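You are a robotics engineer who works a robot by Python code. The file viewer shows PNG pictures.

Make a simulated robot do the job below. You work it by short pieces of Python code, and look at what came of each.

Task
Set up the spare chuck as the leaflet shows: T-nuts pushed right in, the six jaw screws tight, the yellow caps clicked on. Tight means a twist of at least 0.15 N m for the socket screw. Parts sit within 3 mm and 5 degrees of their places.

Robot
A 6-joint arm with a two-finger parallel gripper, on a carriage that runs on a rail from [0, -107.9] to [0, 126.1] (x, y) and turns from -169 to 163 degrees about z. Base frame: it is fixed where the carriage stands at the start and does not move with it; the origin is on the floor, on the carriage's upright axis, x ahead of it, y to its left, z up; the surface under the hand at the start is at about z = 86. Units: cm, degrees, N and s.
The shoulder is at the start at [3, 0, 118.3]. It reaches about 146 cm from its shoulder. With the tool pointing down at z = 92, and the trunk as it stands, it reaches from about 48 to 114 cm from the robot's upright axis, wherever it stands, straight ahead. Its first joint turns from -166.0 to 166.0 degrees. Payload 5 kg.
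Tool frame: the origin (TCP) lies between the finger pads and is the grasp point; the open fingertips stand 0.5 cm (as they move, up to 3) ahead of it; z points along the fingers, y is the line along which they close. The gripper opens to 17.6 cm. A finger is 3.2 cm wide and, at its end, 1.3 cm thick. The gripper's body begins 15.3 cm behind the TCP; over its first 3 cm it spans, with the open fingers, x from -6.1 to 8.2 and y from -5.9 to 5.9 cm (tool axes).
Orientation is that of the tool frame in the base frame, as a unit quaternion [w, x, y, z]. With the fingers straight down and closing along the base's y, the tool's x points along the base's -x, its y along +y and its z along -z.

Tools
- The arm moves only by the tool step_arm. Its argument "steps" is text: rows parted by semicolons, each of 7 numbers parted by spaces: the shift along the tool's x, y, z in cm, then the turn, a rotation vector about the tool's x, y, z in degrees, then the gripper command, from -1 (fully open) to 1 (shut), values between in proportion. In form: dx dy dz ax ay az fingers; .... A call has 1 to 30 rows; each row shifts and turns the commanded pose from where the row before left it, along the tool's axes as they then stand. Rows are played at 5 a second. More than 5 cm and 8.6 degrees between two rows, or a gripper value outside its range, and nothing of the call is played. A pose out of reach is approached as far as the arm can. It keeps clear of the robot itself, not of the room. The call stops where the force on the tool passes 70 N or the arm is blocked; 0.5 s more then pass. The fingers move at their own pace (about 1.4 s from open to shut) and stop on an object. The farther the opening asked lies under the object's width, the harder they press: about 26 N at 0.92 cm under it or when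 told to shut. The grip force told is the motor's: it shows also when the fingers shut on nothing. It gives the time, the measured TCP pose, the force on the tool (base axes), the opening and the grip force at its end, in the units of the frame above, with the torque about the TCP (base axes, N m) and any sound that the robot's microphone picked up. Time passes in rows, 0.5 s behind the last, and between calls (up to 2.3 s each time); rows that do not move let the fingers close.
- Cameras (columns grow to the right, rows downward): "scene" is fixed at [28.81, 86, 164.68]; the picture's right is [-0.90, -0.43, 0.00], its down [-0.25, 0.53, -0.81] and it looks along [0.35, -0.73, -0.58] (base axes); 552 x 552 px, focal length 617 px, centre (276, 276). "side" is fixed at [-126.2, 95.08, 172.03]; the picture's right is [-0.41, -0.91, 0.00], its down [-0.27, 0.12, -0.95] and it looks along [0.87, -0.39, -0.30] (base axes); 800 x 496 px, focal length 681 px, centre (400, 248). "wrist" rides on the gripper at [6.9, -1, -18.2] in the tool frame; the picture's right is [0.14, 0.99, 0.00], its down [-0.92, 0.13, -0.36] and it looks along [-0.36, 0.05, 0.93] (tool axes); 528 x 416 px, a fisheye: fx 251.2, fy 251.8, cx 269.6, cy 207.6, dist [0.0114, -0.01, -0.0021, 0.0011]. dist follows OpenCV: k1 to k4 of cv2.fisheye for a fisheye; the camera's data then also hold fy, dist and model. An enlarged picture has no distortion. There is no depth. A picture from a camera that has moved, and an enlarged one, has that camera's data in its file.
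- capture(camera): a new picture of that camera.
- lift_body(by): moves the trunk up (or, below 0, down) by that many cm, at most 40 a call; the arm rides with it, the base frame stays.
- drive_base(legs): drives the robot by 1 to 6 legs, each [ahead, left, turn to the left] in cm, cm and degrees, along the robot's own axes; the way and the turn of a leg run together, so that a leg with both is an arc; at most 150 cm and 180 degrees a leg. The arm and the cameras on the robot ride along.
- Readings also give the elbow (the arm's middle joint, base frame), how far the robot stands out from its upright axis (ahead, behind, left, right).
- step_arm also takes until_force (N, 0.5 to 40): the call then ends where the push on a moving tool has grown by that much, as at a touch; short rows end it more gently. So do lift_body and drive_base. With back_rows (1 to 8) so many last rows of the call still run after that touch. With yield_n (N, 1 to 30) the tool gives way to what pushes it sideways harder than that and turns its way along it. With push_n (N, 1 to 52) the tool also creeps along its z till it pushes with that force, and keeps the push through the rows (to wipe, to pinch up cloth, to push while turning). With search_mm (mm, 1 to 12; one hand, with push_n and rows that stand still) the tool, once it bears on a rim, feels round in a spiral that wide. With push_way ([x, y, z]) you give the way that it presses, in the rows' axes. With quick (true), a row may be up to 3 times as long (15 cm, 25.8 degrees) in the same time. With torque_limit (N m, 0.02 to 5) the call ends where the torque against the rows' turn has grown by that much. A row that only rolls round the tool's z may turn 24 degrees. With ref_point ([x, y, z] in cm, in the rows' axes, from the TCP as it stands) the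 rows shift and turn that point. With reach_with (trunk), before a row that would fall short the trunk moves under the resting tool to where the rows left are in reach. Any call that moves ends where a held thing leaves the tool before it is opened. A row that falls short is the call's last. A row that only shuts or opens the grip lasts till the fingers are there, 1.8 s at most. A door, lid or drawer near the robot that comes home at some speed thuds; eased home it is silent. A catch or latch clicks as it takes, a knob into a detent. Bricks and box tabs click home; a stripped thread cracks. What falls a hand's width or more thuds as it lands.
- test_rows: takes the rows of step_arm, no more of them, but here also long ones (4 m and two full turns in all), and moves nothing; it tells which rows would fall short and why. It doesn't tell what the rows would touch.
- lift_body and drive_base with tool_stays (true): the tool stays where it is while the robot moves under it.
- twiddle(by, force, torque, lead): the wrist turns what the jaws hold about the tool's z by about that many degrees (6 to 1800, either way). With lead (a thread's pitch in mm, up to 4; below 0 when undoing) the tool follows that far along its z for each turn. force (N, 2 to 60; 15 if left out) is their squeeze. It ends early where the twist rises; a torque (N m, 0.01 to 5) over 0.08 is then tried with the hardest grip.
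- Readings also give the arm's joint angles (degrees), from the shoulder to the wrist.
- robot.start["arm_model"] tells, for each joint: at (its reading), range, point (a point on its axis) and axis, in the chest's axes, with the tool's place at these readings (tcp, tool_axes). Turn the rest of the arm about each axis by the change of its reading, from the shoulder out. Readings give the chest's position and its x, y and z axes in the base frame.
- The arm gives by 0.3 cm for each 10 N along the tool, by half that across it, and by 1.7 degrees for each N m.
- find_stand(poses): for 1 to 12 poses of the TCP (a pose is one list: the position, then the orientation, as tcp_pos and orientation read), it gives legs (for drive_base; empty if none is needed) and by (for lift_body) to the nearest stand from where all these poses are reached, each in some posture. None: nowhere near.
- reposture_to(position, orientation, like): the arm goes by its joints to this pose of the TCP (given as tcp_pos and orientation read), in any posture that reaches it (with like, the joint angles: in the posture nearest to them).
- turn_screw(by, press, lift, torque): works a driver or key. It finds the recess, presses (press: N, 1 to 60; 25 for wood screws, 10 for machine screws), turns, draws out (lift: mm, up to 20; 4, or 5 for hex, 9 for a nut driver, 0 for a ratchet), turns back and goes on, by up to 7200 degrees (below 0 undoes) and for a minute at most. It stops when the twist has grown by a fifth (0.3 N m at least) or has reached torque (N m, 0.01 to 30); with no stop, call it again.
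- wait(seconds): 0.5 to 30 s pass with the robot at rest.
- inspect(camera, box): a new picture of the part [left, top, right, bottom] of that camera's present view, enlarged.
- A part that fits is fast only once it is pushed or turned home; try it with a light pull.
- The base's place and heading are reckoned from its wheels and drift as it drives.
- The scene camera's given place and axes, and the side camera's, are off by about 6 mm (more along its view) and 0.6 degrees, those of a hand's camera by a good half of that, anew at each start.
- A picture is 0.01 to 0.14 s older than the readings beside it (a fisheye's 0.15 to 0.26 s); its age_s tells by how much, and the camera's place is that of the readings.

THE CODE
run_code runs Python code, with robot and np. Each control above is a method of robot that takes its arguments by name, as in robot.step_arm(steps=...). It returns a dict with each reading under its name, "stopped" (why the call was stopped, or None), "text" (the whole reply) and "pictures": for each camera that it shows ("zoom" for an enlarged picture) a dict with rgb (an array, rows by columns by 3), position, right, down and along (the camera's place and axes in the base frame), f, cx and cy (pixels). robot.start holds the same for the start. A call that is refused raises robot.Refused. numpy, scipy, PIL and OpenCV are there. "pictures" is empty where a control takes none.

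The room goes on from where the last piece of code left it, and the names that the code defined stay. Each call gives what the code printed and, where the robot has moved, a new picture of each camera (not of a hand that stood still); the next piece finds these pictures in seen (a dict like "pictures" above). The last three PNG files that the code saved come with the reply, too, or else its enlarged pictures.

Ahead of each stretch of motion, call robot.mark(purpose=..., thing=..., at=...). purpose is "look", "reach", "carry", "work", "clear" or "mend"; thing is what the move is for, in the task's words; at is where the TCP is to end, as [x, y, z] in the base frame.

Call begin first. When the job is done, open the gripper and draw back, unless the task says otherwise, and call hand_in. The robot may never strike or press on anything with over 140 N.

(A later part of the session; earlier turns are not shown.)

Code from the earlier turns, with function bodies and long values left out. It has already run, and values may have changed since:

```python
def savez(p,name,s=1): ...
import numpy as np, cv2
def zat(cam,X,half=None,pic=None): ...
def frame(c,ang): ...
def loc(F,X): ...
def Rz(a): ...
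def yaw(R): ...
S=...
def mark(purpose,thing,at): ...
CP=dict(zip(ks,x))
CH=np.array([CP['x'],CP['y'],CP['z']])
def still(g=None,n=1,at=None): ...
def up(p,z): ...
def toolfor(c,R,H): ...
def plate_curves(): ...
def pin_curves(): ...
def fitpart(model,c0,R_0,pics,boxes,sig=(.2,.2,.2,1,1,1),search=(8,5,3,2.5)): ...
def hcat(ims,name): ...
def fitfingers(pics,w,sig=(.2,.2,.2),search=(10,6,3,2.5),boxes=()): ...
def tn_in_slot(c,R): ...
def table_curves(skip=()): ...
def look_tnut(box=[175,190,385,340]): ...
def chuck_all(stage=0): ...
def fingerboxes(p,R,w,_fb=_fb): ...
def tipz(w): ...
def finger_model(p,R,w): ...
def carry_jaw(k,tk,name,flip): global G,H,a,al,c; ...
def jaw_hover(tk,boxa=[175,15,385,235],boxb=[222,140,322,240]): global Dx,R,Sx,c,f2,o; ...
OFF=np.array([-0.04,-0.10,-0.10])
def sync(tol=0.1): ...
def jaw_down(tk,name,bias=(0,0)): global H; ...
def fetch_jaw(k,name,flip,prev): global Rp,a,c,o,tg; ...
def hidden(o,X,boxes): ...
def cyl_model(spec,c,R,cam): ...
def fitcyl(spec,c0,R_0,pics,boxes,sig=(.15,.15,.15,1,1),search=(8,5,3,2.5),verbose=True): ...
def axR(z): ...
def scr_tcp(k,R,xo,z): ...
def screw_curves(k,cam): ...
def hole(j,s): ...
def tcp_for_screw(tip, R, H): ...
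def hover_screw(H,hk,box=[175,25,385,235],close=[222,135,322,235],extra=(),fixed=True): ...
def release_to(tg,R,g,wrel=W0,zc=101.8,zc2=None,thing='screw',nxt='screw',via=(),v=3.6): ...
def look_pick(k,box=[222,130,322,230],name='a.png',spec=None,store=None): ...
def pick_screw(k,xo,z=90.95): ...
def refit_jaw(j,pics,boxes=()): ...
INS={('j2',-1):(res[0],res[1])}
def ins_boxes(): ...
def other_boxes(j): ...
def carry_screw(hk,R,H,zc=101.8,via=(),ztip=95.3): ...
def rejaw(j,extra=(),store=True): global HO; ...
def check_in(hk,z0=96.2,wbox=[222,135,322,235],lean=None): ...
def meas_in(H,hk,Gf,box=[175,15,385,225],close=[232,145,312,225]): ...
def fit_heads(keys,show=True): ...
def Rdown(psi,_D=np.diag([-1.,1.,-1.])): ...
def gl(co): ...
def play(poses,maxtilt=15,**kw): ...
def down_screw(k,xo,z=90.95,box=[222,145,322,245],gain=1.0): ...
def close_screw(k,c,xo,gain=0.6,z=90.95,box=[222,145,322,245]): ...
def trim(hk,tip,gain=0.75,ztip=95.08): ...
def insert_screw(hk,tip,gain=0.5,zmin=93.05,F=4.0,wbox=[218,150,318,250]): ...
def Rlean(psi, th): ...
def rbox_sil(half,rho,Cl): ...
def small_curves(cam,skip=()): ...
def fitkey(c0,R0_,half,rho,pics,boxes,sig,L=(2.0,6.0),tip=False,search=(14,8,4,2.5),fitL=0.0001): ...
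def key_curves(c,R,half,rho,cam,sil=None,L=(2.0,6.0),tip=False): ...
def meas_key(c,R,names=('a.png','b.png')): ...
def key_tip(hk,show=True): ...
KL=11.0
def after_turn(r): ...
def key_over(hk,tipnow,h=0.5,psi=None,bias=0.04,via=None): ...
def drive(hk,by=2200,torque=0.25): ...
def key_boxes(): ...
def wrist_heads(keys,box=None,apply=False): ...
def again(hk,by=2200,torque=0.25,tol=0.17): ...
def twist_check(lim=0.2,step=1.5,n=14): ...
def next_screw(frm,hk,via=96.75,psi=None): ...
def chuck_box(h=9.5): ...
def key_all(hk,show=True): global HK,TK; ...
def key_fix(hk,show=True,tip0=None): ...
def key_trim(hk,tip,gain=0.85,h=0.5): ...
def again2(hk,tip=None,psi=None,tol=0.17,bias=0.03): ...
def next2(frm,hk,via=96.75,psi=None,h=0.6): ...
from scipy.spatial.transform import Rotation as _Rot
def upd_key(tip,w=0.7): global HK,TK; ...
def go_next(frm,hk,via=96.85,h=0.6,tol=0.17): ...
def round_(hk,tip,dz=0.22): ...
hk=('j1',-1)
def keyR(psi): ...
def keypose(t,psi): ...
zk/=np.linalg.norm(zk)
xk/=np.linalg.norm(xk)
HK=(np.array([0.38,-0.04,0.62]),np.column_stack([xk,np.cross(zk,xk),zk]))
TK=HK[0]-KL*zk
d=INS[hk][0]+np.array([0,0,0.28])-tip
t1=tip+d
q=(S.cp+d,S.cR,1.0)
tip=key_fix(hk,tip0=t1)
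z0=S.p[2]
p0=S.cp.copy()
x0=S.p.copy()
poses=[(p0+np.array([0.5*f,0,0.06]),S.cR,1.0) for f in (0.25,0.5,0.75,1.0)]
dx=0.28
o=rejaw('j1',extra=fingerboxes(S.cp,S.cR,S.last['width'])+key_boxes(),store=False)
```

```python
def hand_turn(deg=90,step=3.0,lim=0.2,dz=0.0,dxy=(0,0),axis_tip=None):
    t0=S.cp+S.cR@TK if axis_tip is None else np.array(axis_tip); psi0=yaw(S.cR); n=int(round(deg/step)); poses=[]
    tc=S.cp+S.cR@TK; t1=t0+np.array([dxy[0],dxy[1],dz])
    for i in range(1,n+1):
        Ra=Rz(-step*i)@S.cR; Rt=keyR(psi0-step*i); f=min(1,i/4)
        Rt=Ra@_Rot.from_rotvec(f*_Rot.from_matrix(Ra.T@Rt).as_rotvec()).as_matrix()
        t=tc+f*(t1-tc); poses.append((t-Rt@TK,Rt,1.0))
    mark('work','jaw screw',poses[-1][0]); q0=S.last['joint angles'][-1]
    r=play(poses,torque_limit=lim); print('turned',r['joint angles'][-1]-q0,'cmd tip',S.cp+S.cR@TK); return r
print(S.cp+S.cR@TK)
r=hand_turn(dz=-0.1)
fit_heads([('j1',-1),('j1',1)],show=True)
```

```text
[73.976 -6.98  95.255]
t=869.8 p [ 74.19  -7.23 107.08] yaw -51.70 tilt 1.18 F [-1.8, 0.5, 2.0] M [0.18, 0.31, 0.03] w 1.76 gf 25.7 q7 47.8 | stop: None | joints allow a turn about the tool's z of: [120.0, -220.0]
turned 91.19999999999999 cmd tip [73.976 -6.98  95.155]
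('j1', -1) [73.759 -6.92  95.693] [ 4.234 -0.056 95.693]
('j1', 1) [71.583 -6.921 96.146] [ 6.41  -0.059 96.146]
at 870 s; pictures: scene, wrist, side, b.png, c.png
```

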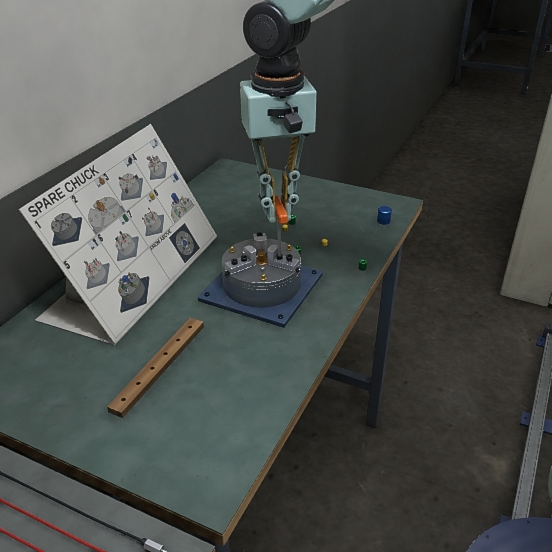

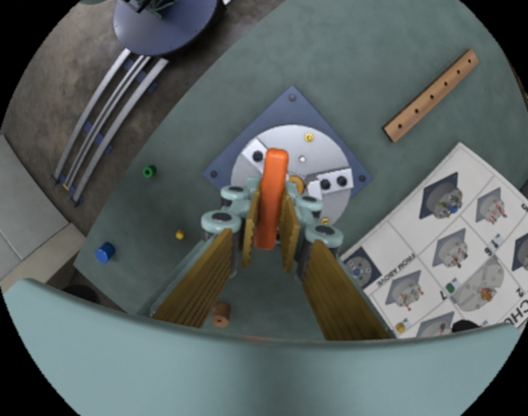

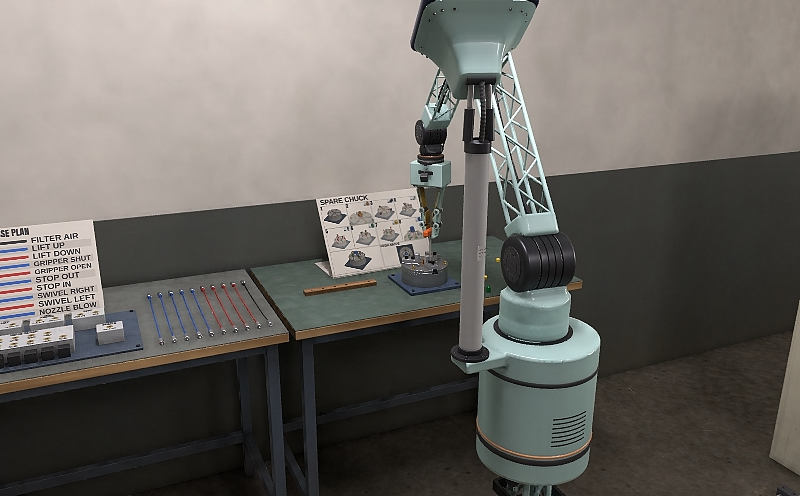

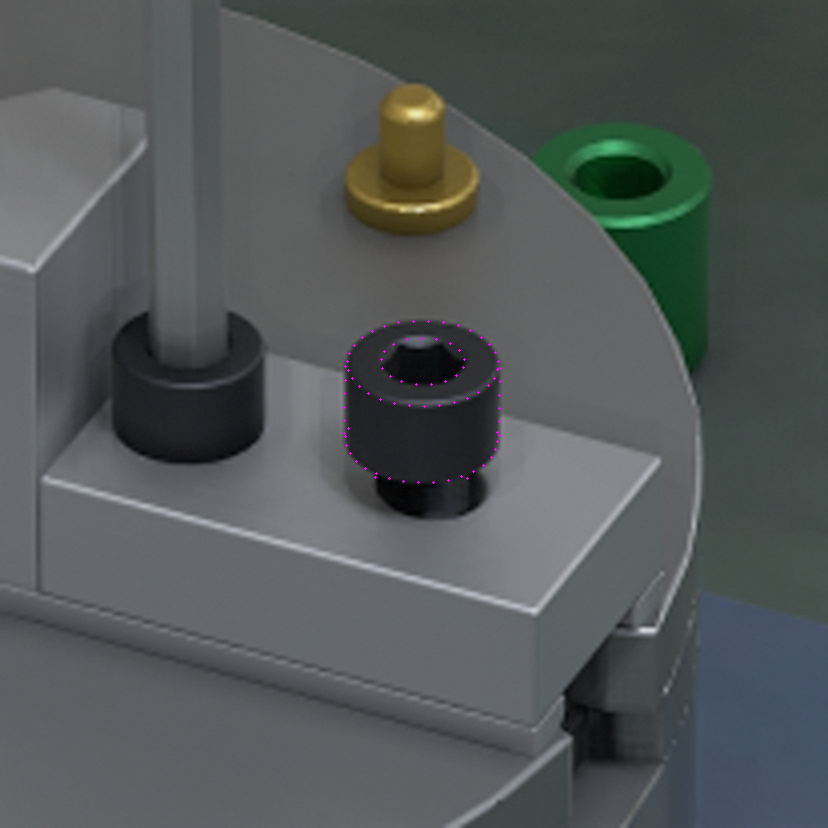

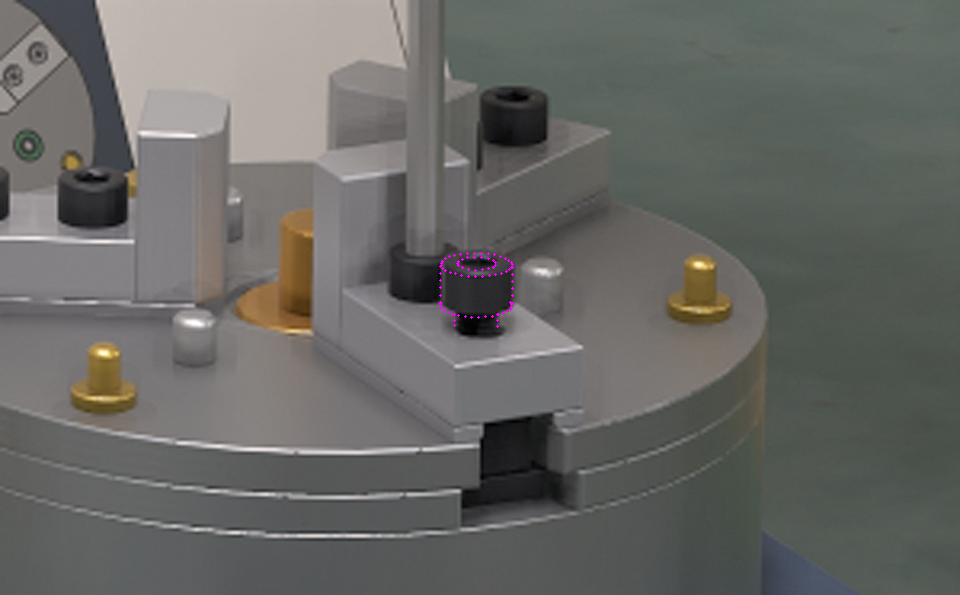

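```python
r=hand_turn(dxy=(0,0.05))
fit_heads([('j1',-1),('j1',1)],show=True)
```

```text
t=874.6 p [ 73.99  -7.37 106.84] yaw -100.40 tilt 1.70 F [-1.4, 0.3, -0.2] M [0.01, -0.05, 0.06] w 1.76 gf 26.0 q7 97.0 | stop: stopped in row 17: the torque grew by the amount asked; the commanded pose is now the measured one | joints allow a turn about the tool's z of: [70.0, -270.0] stopped in row 17: the torque grew by the amount asked; the commanded pose is now the measured one
  now at [ 74.25   -7.52  106.625]
turned 49.2 cmd tip [74.143 -7.274 94.997]
('j1', -1) [73.776 -6.952 95.659] [ 4.217 -0.024 95.659]
('j1', 1) [71.581 -6.918 96.147] [ 6.412 -0.062 96.147]
at 875 s; pictures: scene, wrist, side, b.png, c.png
```

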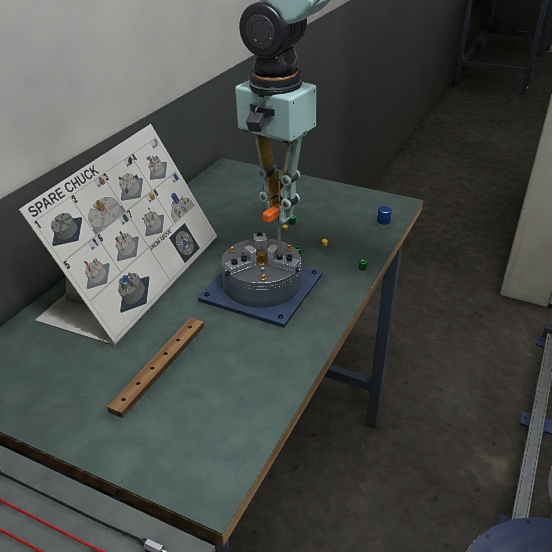

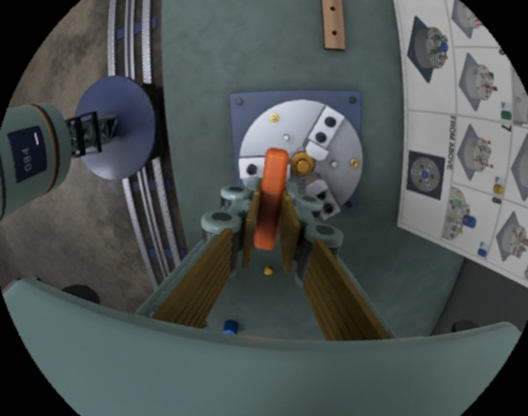

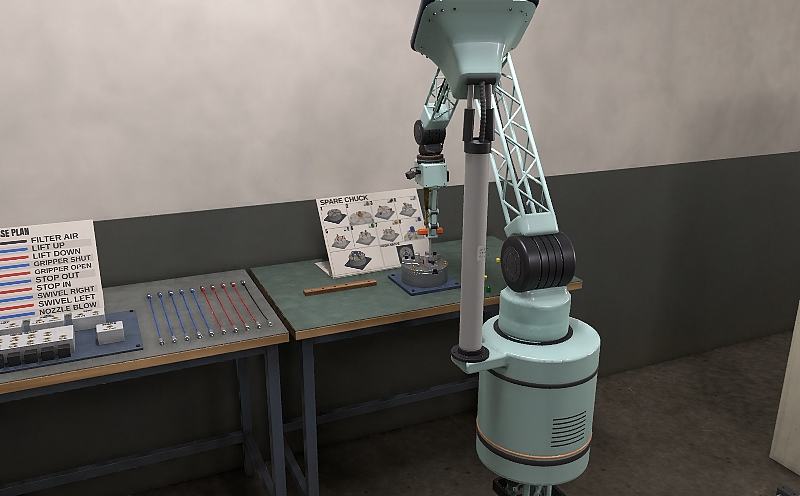

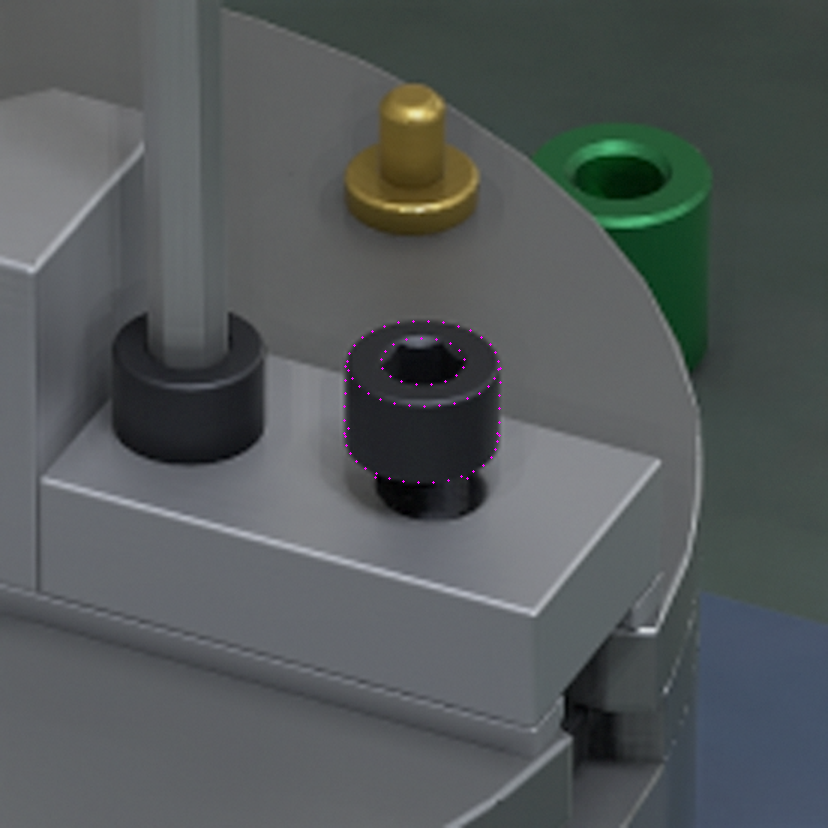

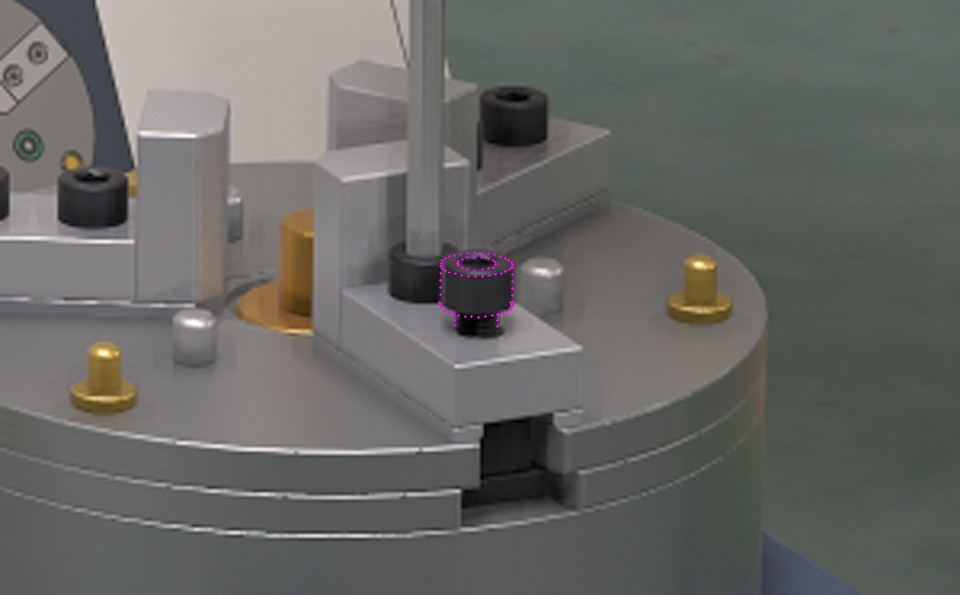

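```python
after_turn(r) if False else None
S.cp=S.p+OFF; S.cR=S.R.copy()
r=twist_check(lim=0.22)
tip=key_fix(hk,show=False,tip0=np.array([73.78,-6.95,95.12]))
print('tip in hand',S.R.T@(tip-(S.p+OFF)),'lean in hand',np.degrees((S.R.T@S.keylean)[:2]))
```

```text
t=875.8 p [ 73.87  -7.1  106.96] yaw -103.08 tilt 2.29 F [-1.3, 0.1, 0.5] M [0.01, -0.07, 0.04] w 1.76 gf 26.0 q7 100.6 | stop: stopped in row 3: the torque grew by the amount asked; the commanded pose is now the measured one | joints allow a turn about the tool's z of: [70.0, -270.0] stopped in row 3: the torque grew by the amount asked; the commanded pose is now the measured one
turned 3.5999999999999943 moment [0.01, -0.07, 0.04] stopped in row 3: the torque grew by the amount asked; the commanded pose is now the measured one
fit n=339 inl=0.80 med=0.24px x [ 0.022 -0.172  0.103  0.494 -0.093  0.053 -0.    -0.001 -0.001  0.001 -0.   ] sd [0.008 0.007 0.005 0.065 0.087 0.151 0.001 0.001 0.001 0.001 0.   ]
tip [73.807 -7.017 95.221] from handle [73.82  -7.027 95.221] lean [0.24  0.887] tool lean [0.58  2.216] tip-head [ 0.031 -0.066 -0.438]
tip in hand [ 0.638 -0.05  11.623] lean in hand [-1.372 -0.03 ]
at 876 s; pictures: scene, wrist, side, 829_zoom.png, 830_zoom.png, 831_zoom.png
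```

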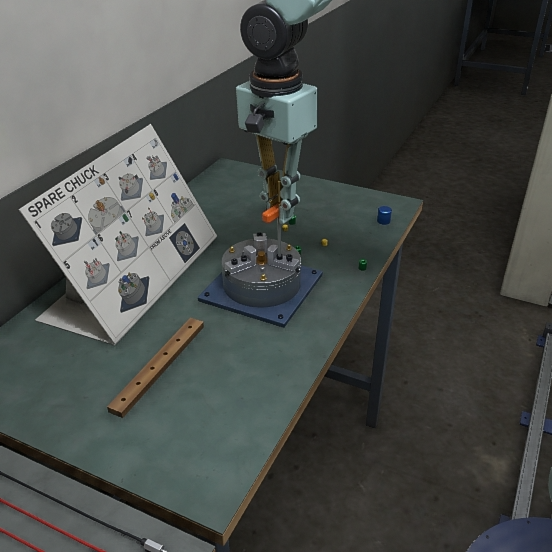

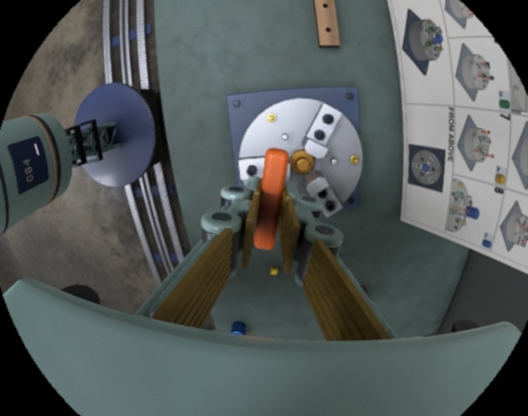

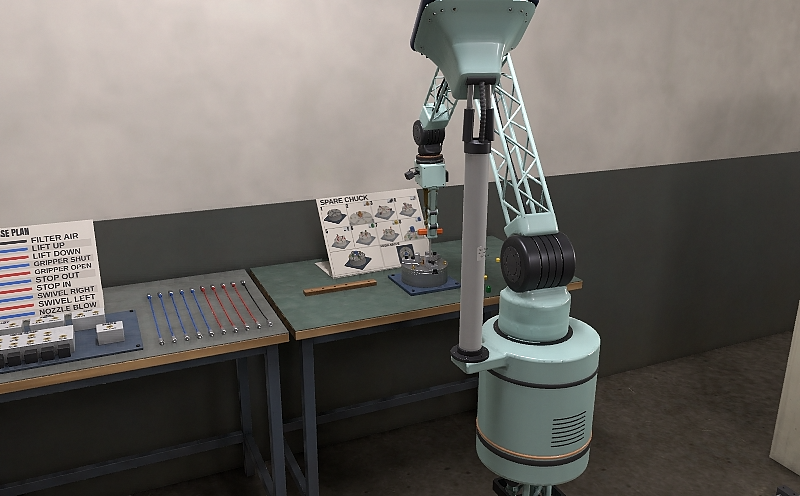

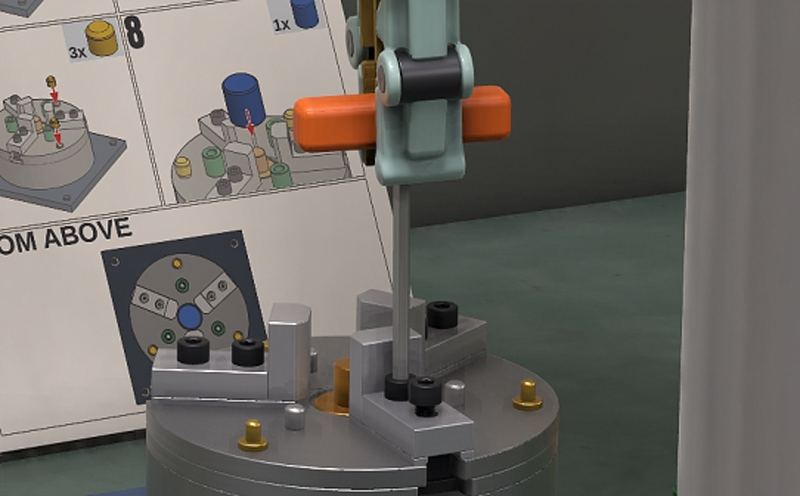

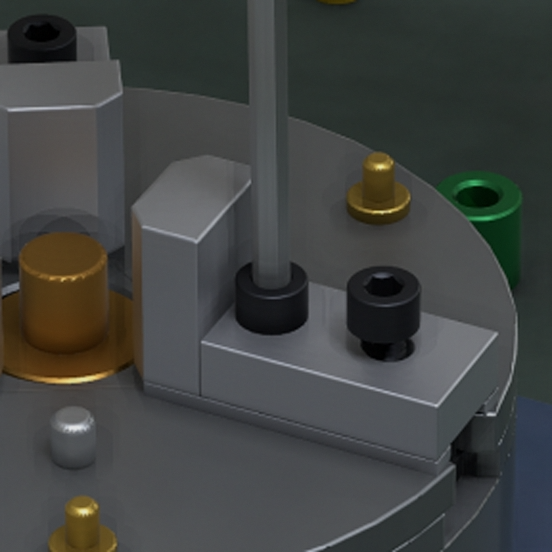

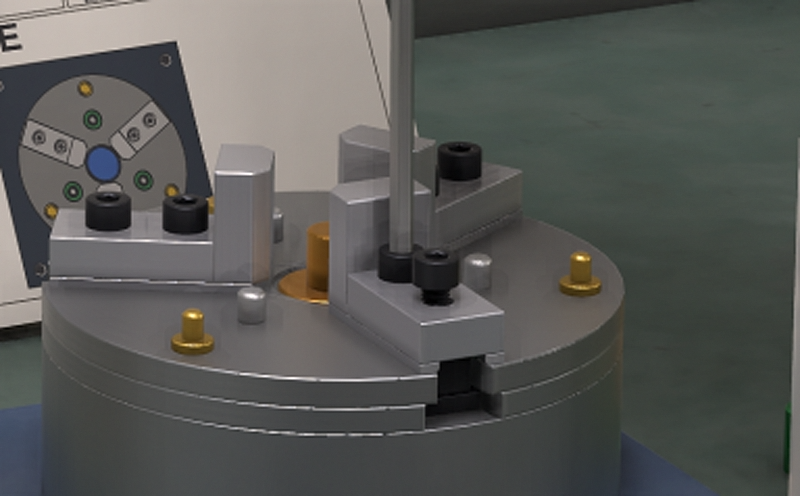

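```python
upd_key(up(tip[:2],S.p[2]+OFF[2]-TK[2]),w=0.8); print(TK)
hk=('j1',1)
poses=next2(('j1',-1),hk,via=96.85,h=0.6)
play(poses+still(n=2,at=poses[-1]))
tip=key_fix(hk); d=tip-INS[hk][0]
```

```text
key lean in hand [-1.27 -0.03] tip in hand [ 0.64 -0.05 11.6 ] TK [ 0.62 -0.03 11.61]
[ 0.624 -0.033 11.609]
tip est [73.821 -7.034 95.236] head [73.776 -6.952 95.659]
[(73.78, -6.93, 95.81), (73.43, -6.9, 96.81), (72.13, -6.91, 96.77), (71.58, -6.92, 96.75)]
t=877.2 p [ 71.56  -7.71 108.46] yaw -103.23 tilt 1.03 F [-0.2, 0.4, -0.5] M [0.01, -0.06, -0.01] w 1.76 gf 26.0 q7 95.9 | stop: None | mean force: [-0.36, -0.02, -0.63] joints allow a turn about the tool's z of: [70.0, -260.0]
fit n=362 inl=0.85 med=0.28px x [ 0.08  -0.21  -0.212  0.285 -0.992 -0.302 -0.    -0.001 -0.001  0.001 -0.   ] sd [0.008 0.007 0.005 0.06  0.065 0.145 0.001 0.001 0.001 0.001 0.   ]
tip [71.852 -7.072 96.517] from handle [71.852 -7.075 96.54 ] lean [-1.319 -1.511] tool lean [ 0.64  -0.808] tip-head [ 0.271 -0.154  0.37 ]
at 877 s; pictures: scene, wrist, side, b.png, c.png
```

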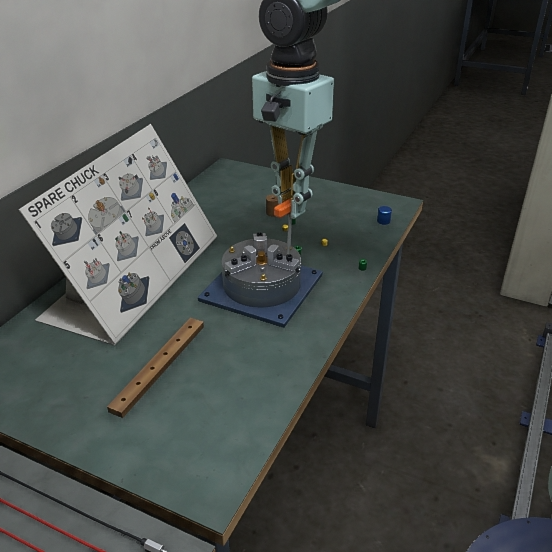

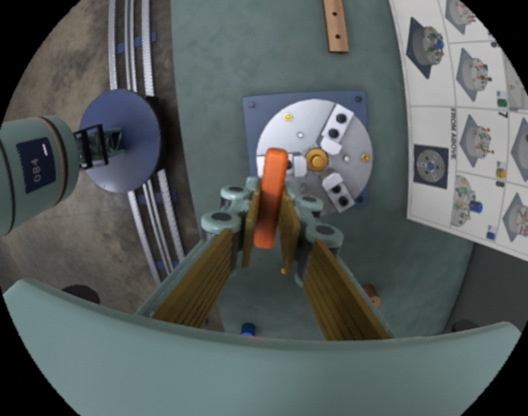

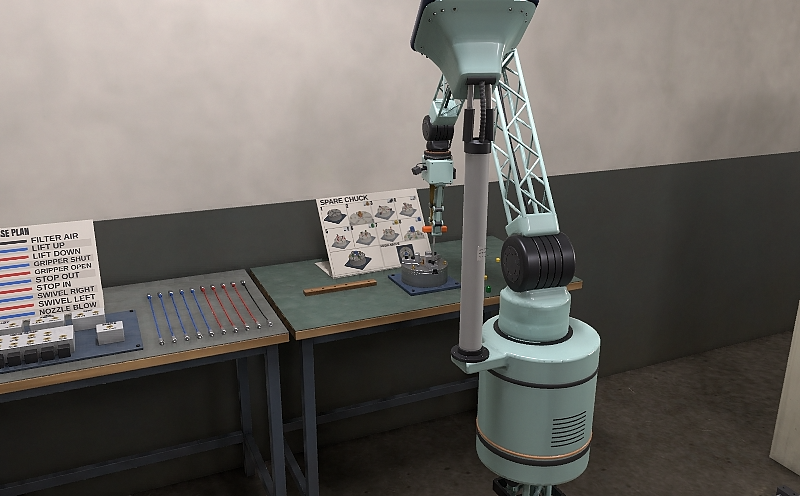

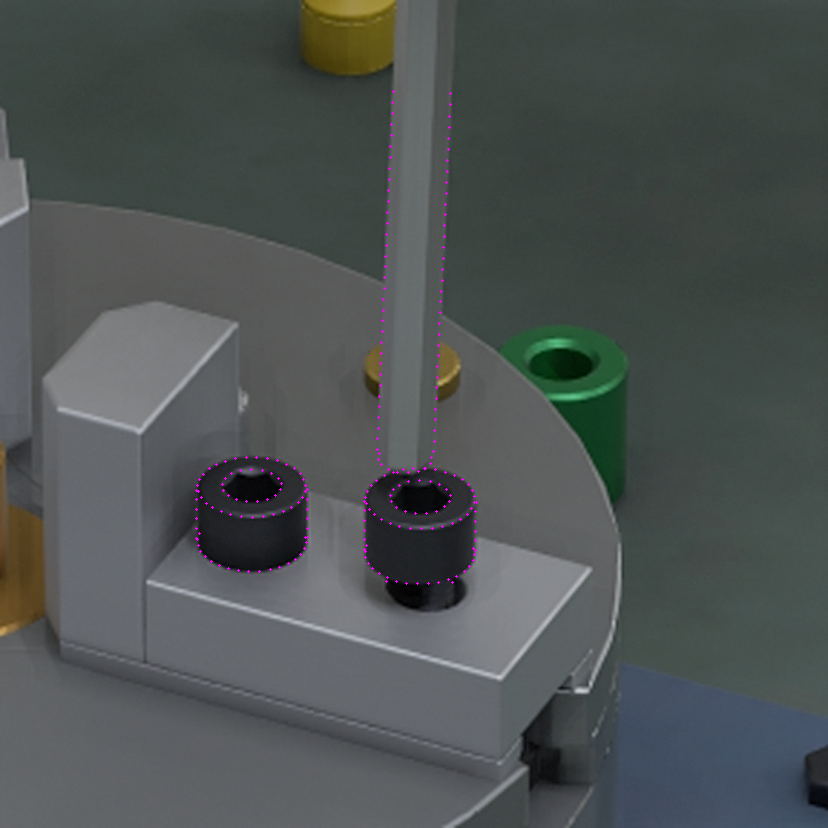

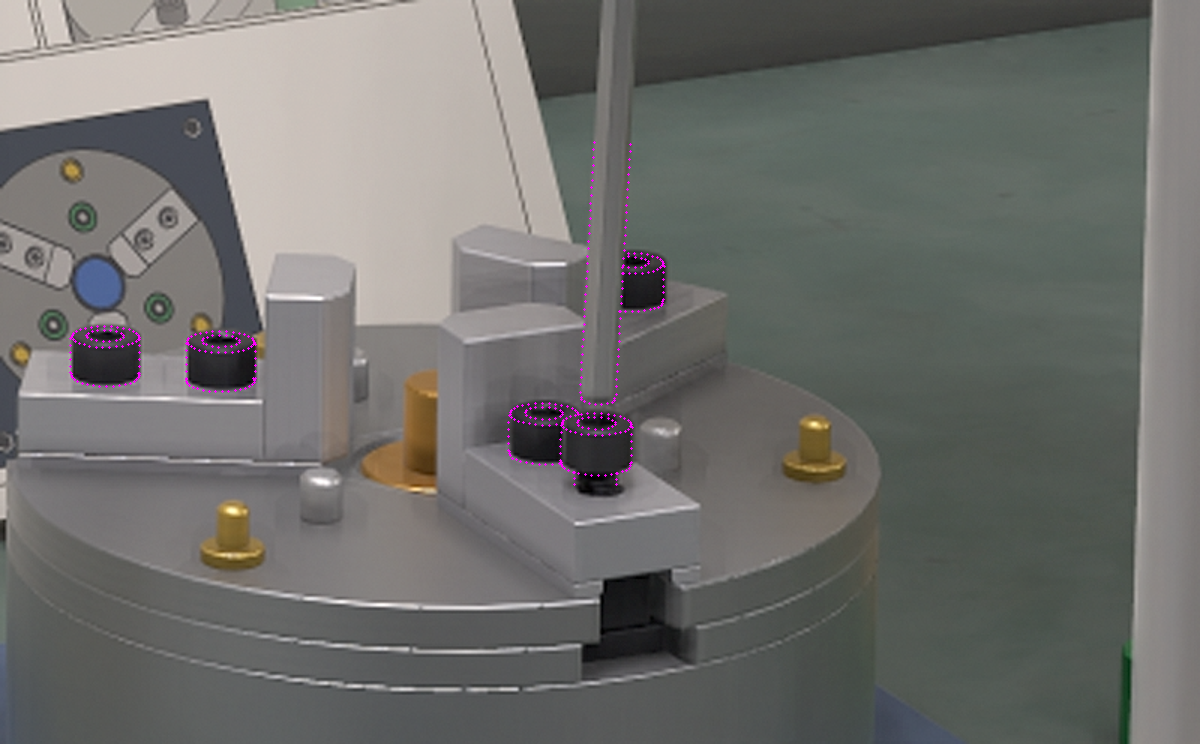

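```python
print(np.degrees(-S.cR[:2,2]),np.degrees(-S.R[:2,2]))
S.cR=S.R.copy(); upd_key(tip,w=0.5)
key_over(hk,tip,bias=0.0)
tip=key_fix(hk); d=tip-INS[hk][0]
print('tip in hand',S.R.T@(tip-(S.p+OFF)),'lean in hand',np.degrees((S.R.T@S.keylean)[:2]))
if np.linalg.norm(d[:2])<0.17 and 0.28<d[2]<1.0:
    r=drive(hk)
    INS[hk]=(INS[hk][0]-np.array([0,0,0.125*r['turned']/360]),np.eye(3))
    fit_heads([hk],show=False); tip=key_fix(hk); upd_key(tip)
```

```text
[-0.  0.] [ 0.64  -0.808]
key lean in hand [-1.2  -0.89] tip in hand [ 0.66  0.32 11.85] TK [ 0.61  0.13 11.73]
t=877.9 p [ 71.2   -7.4  108.51] yaw -103.23 tilt 0.36 F [0.9, 0.1, -0.9] M [0.03, 0.06, -0.02] w 1.76 gf 25.5 q7 97.1 | stop: None | mean force: [-0.27, -0.16, -0.73] joints allow a turn about the tool's z of: [70.0, -270.0]
fit n=359 inl=0.82 med=0.28px x [-0.155  0.016  0.022 -0.191 -1.084 -0.015 -0.    -0.001 -0.001  0.001  0.   ] sd [0.008 0.007 0.005 0.06  0.065 0.142 0.001 0.001 0.001 0.001 0.   ]
tip [71.635 -6.932 96.656] from handle [71.634 -6.939 96.675] lean [-2.226 -0.776] tool lean [-0.303  0.198] tip-head [ 0.054 -0.014  0.509]
tip in hand [ 0.687  0.263 11.754] lean in hand [-1.388 -1.649]
t=934.9 p [ 71.48  -7.17 108.5 ] yaw -132.37 tilt 2.19 F [-1.0, 0.1, -0.7] M [0.0, 0.0, 0.01] w 1.76 gf 25.4 q7 128.3 | stop: None | turned: 375.0
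clock: 934.9
tcp_pos: [71.48, -7.17, 108.5]
wrist_force: [-1.0, 0.1, -0.7]
moment: [0.0, 0.0, 0.01]
width: 1.76
grasp_force: 25.4
joint angles: [5.3, 28.3, 0.0, 109.1, -1.8, 44.3, 128.3]
turned: 375.0 
wall 65.07760262489319
('j1', 1) [71.581 -6.917 95.958] [ 6.412 -0.063 95.958]
fit n=368 inl=0.81 med=0.26px x [ 0.082  0.049 -0.153  0.497  0.279  0.318 -0.001 -0.    -0.     0.     0.   ] sd [0.006 0.006 0.004 0.061 0.054 0.104 0.001 0.001 0.001 0.001 0.   ]
tip [71.586 -6.989 96.497] from handle [71.588 -6.986 96.506] lean [0.706 0.306] tool lean [1.898 1.088] tip-head [ 0.006 -0.071  0.54 ]
key lean in hand [-1.33 -0.51] tip in hand [ 0.74  0.06 11.88] TK [ 0.63  0.06 11.8 ]
at 935 s; pictures: scene, wrist, side, b.png, c.png
```

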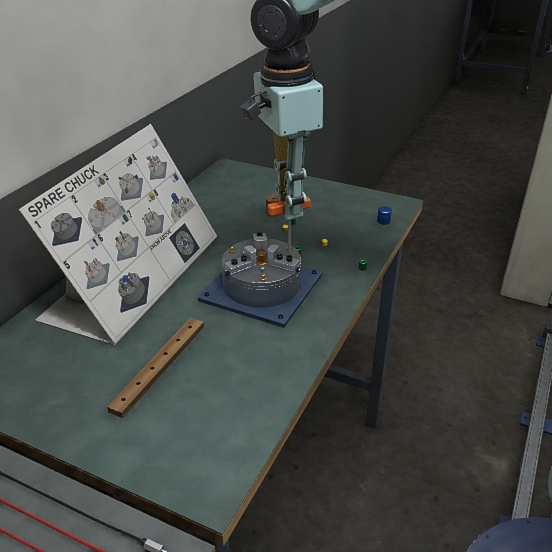

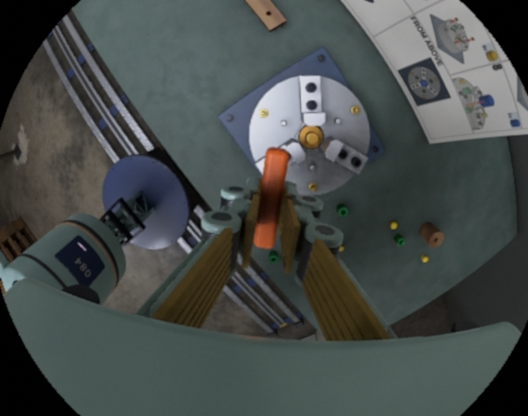

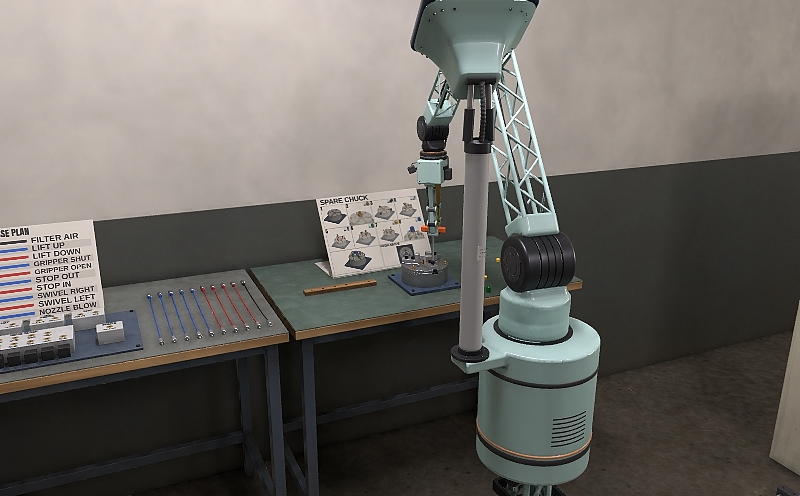

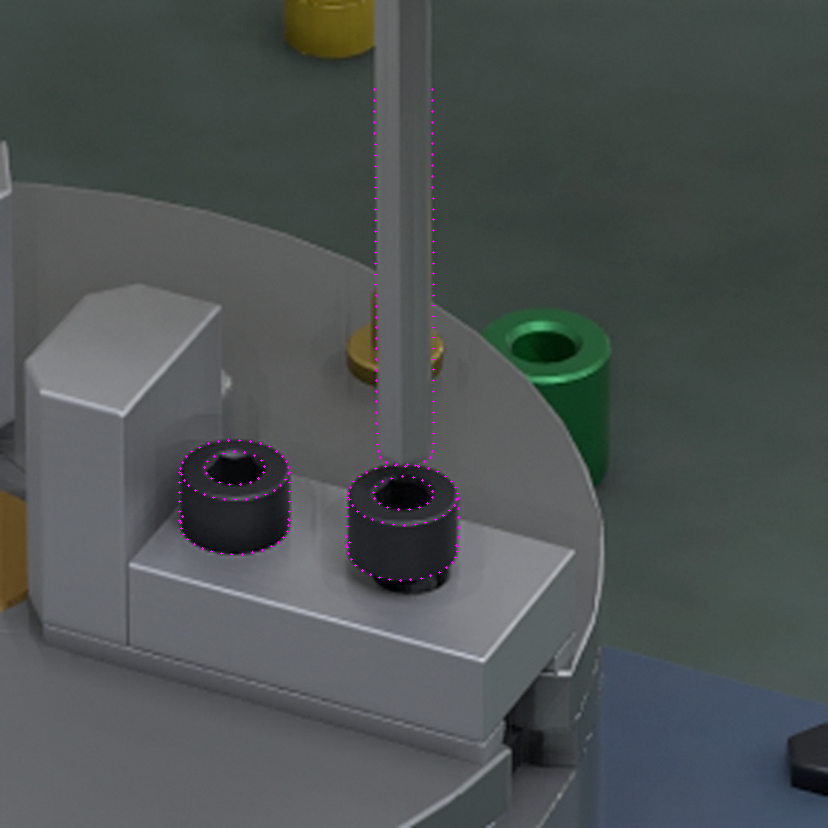

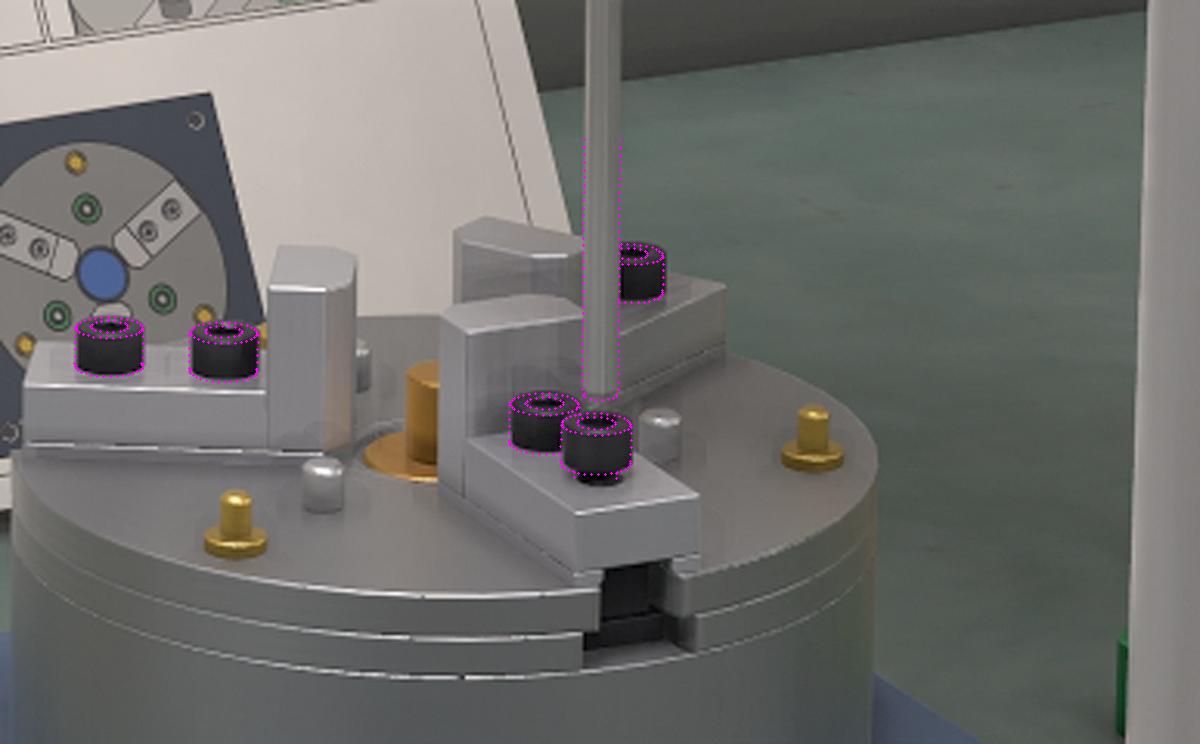

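```python
r,tip=round_(hk,tip)
```

```text
t=935.8 p [ 71.21  -7.33 108.54] yaw -132.35 tilt 0.26 F [0.2, 0.9, -0.3] M [0.0, 0.0, 0.0] w 1.76 gf 25.6 q7 126.5 | stop: None | mean force: [-0.13, 0.07, -1.09] joints allow a turn about the tool's z of: [40.0, -300.0]
fit n=344 inl=0.80 med=0.26px x [ 0.07  -0.046  0.088 -0.02   0.005  0.364 -0.    -0.    -0.     0.     0.   ] sd [0.006 0.006 0.004 0.059 0.053 0.107 0.001 0.001 0.001 0.001 0.   ]
tip [71.638 -6.957 96.523] from handle [71.649 -6.965 96.546] lean [-1.266 -0.622] tool lean [-0.197  0.163] tip-head [ 0.058 -0.04   0.565]
key lean in hand [-1.31 -0.34] tip in hand [ 0.66 -0.03 11.92] TK [ 0.63  0.02 11.86]
t=986.8 p [ 71.39  -6.99 107.81] yaw -144.36 tilt 3.23 F [0.1, -0.4, -0.7] M [-0.03, -0.04, 0.0] w 1.76 gf 25.5 q7 141.6 | stop: None | turned: 654.0
clock: 986.8
tcp_pos: [71.39, -6.99, 107.81]
wrist_force: [0.1, -0.4, -0.7]
moment: [-0.03, -0.04, 0.0]
width: 1.76
grasp_force: 25.5
joint angles: [4.9, 28.9, 0.0, 109.0, -2.8, 44.4, 141.6]
turned: 654.0 
wall 64.36365866661072
('j1', 1) [71.584 -6.927 95.722] [ 6.409 -0.053 95.722]
fit n=350 inl=0.79 med=0.27px x [ 0.149  0.027  0.044 -0.195 -0.791 -0.048 -0.001 -0.    -0.001  0.001  0.   ] sd [0.007 0.007 0.005 0.066 0.062 0.096 0.001 0.001 0.001 0.001 0.   ]
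tip [71.599 -7.048 95.902] from handle [71.626 -7.13  95.876] lean [0.615 1.524] tool lean [2.663 1.818] tip-head [ 0.014 -0.121  0.18 ]
key lean in hand [-1.68 -0.77] tip in hand [ 0.89  0.13 11.78] TK [ 0.7   0.11 11.81]
at 987 s; pictures: scene, wrist, side, b.png, c.png
```

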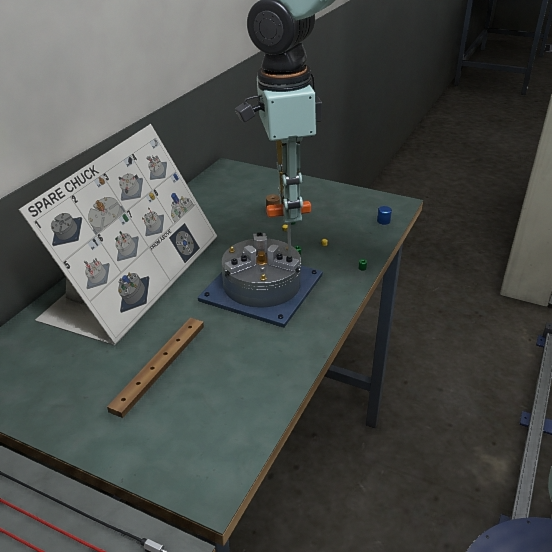

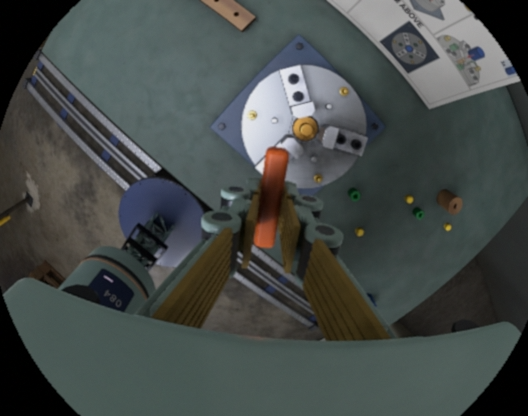

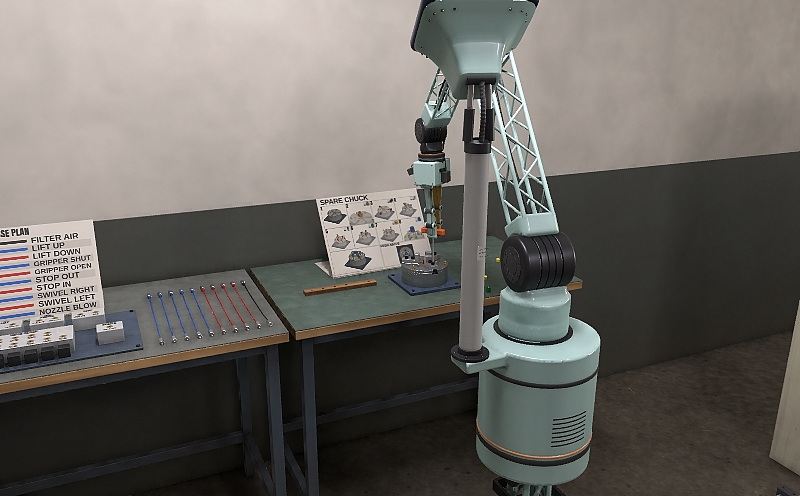

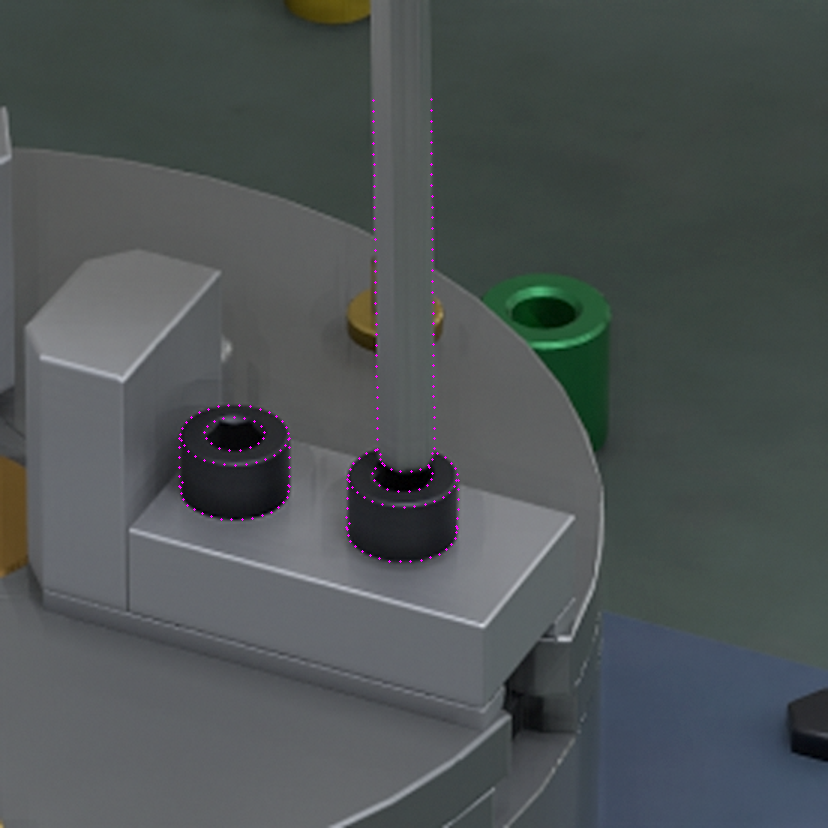

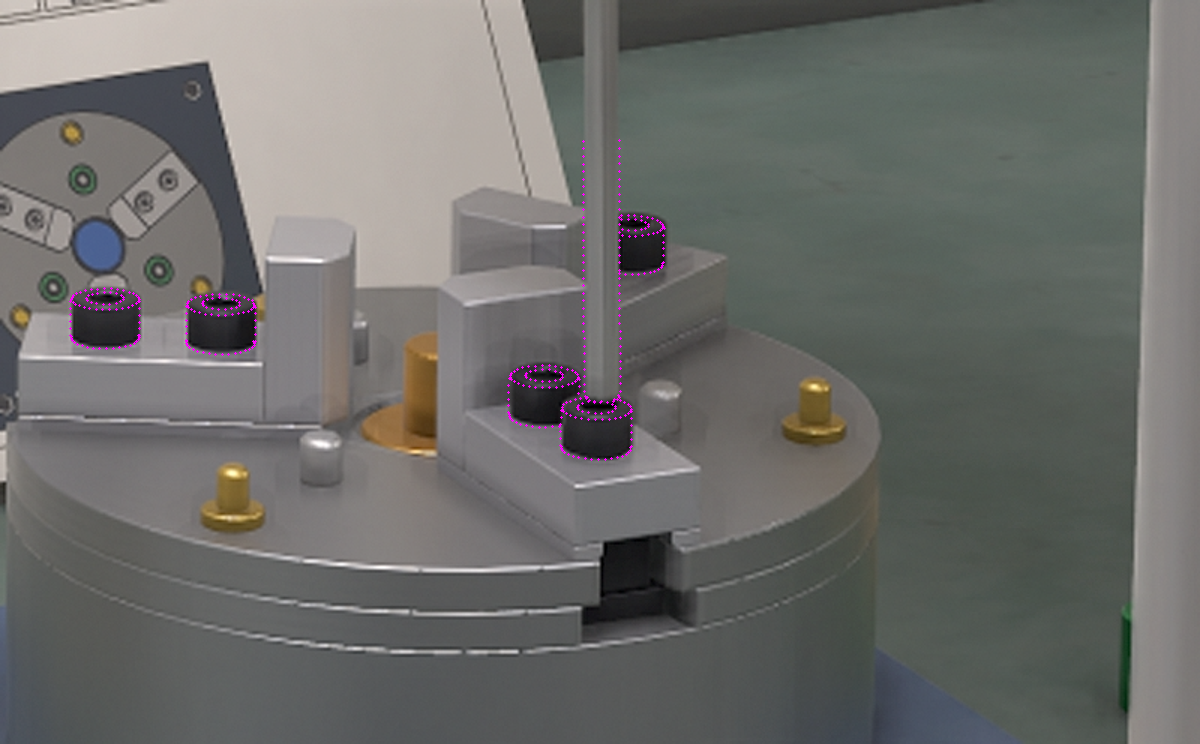

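```python
r,tip=round_(hk,tip)
fit_heads([hk],show=False)
```

```text
t=987.6 p [ 70.93  -7.32 107.98] yaw -144.36 tilt 0.11 F [0.0, -0.8, -1.4] M [-0.03, 0.01, 0.01] w 1.76 gf 25.5 q7 138.5 | stop: None | mean force: [-0.33, 0.43, -0.45] joints allow a turn about the tool's z of: [30.0, -310.0]
fit n=338 inl=0.76 med=0.44px x [ 0.036 -0.168  0.003 -0.041 -0.078  0.196 -0.001 -0.    -0.     0.     0.   ] sd [0.006 0.007 0.005 0.07  0.058 0.107 0.001 0.001 0.001 0.001 0.   ]
tip [71.636 -7.095 96.199] from handle [71.635 -7.102 96.226] lean [-1.889 -0.319] tool lean [0.109 0.035] tip-head [ 0.051 -0.168  0.477]
NOT ALIGNED [ 0.051 -0.168  0.477]
('j1', 1) [71.583 -6.926 95.729] [ 6.41  -0.055 95.729]
at 988 s; pictures: scene, wrist, side, b.png, c.png
```

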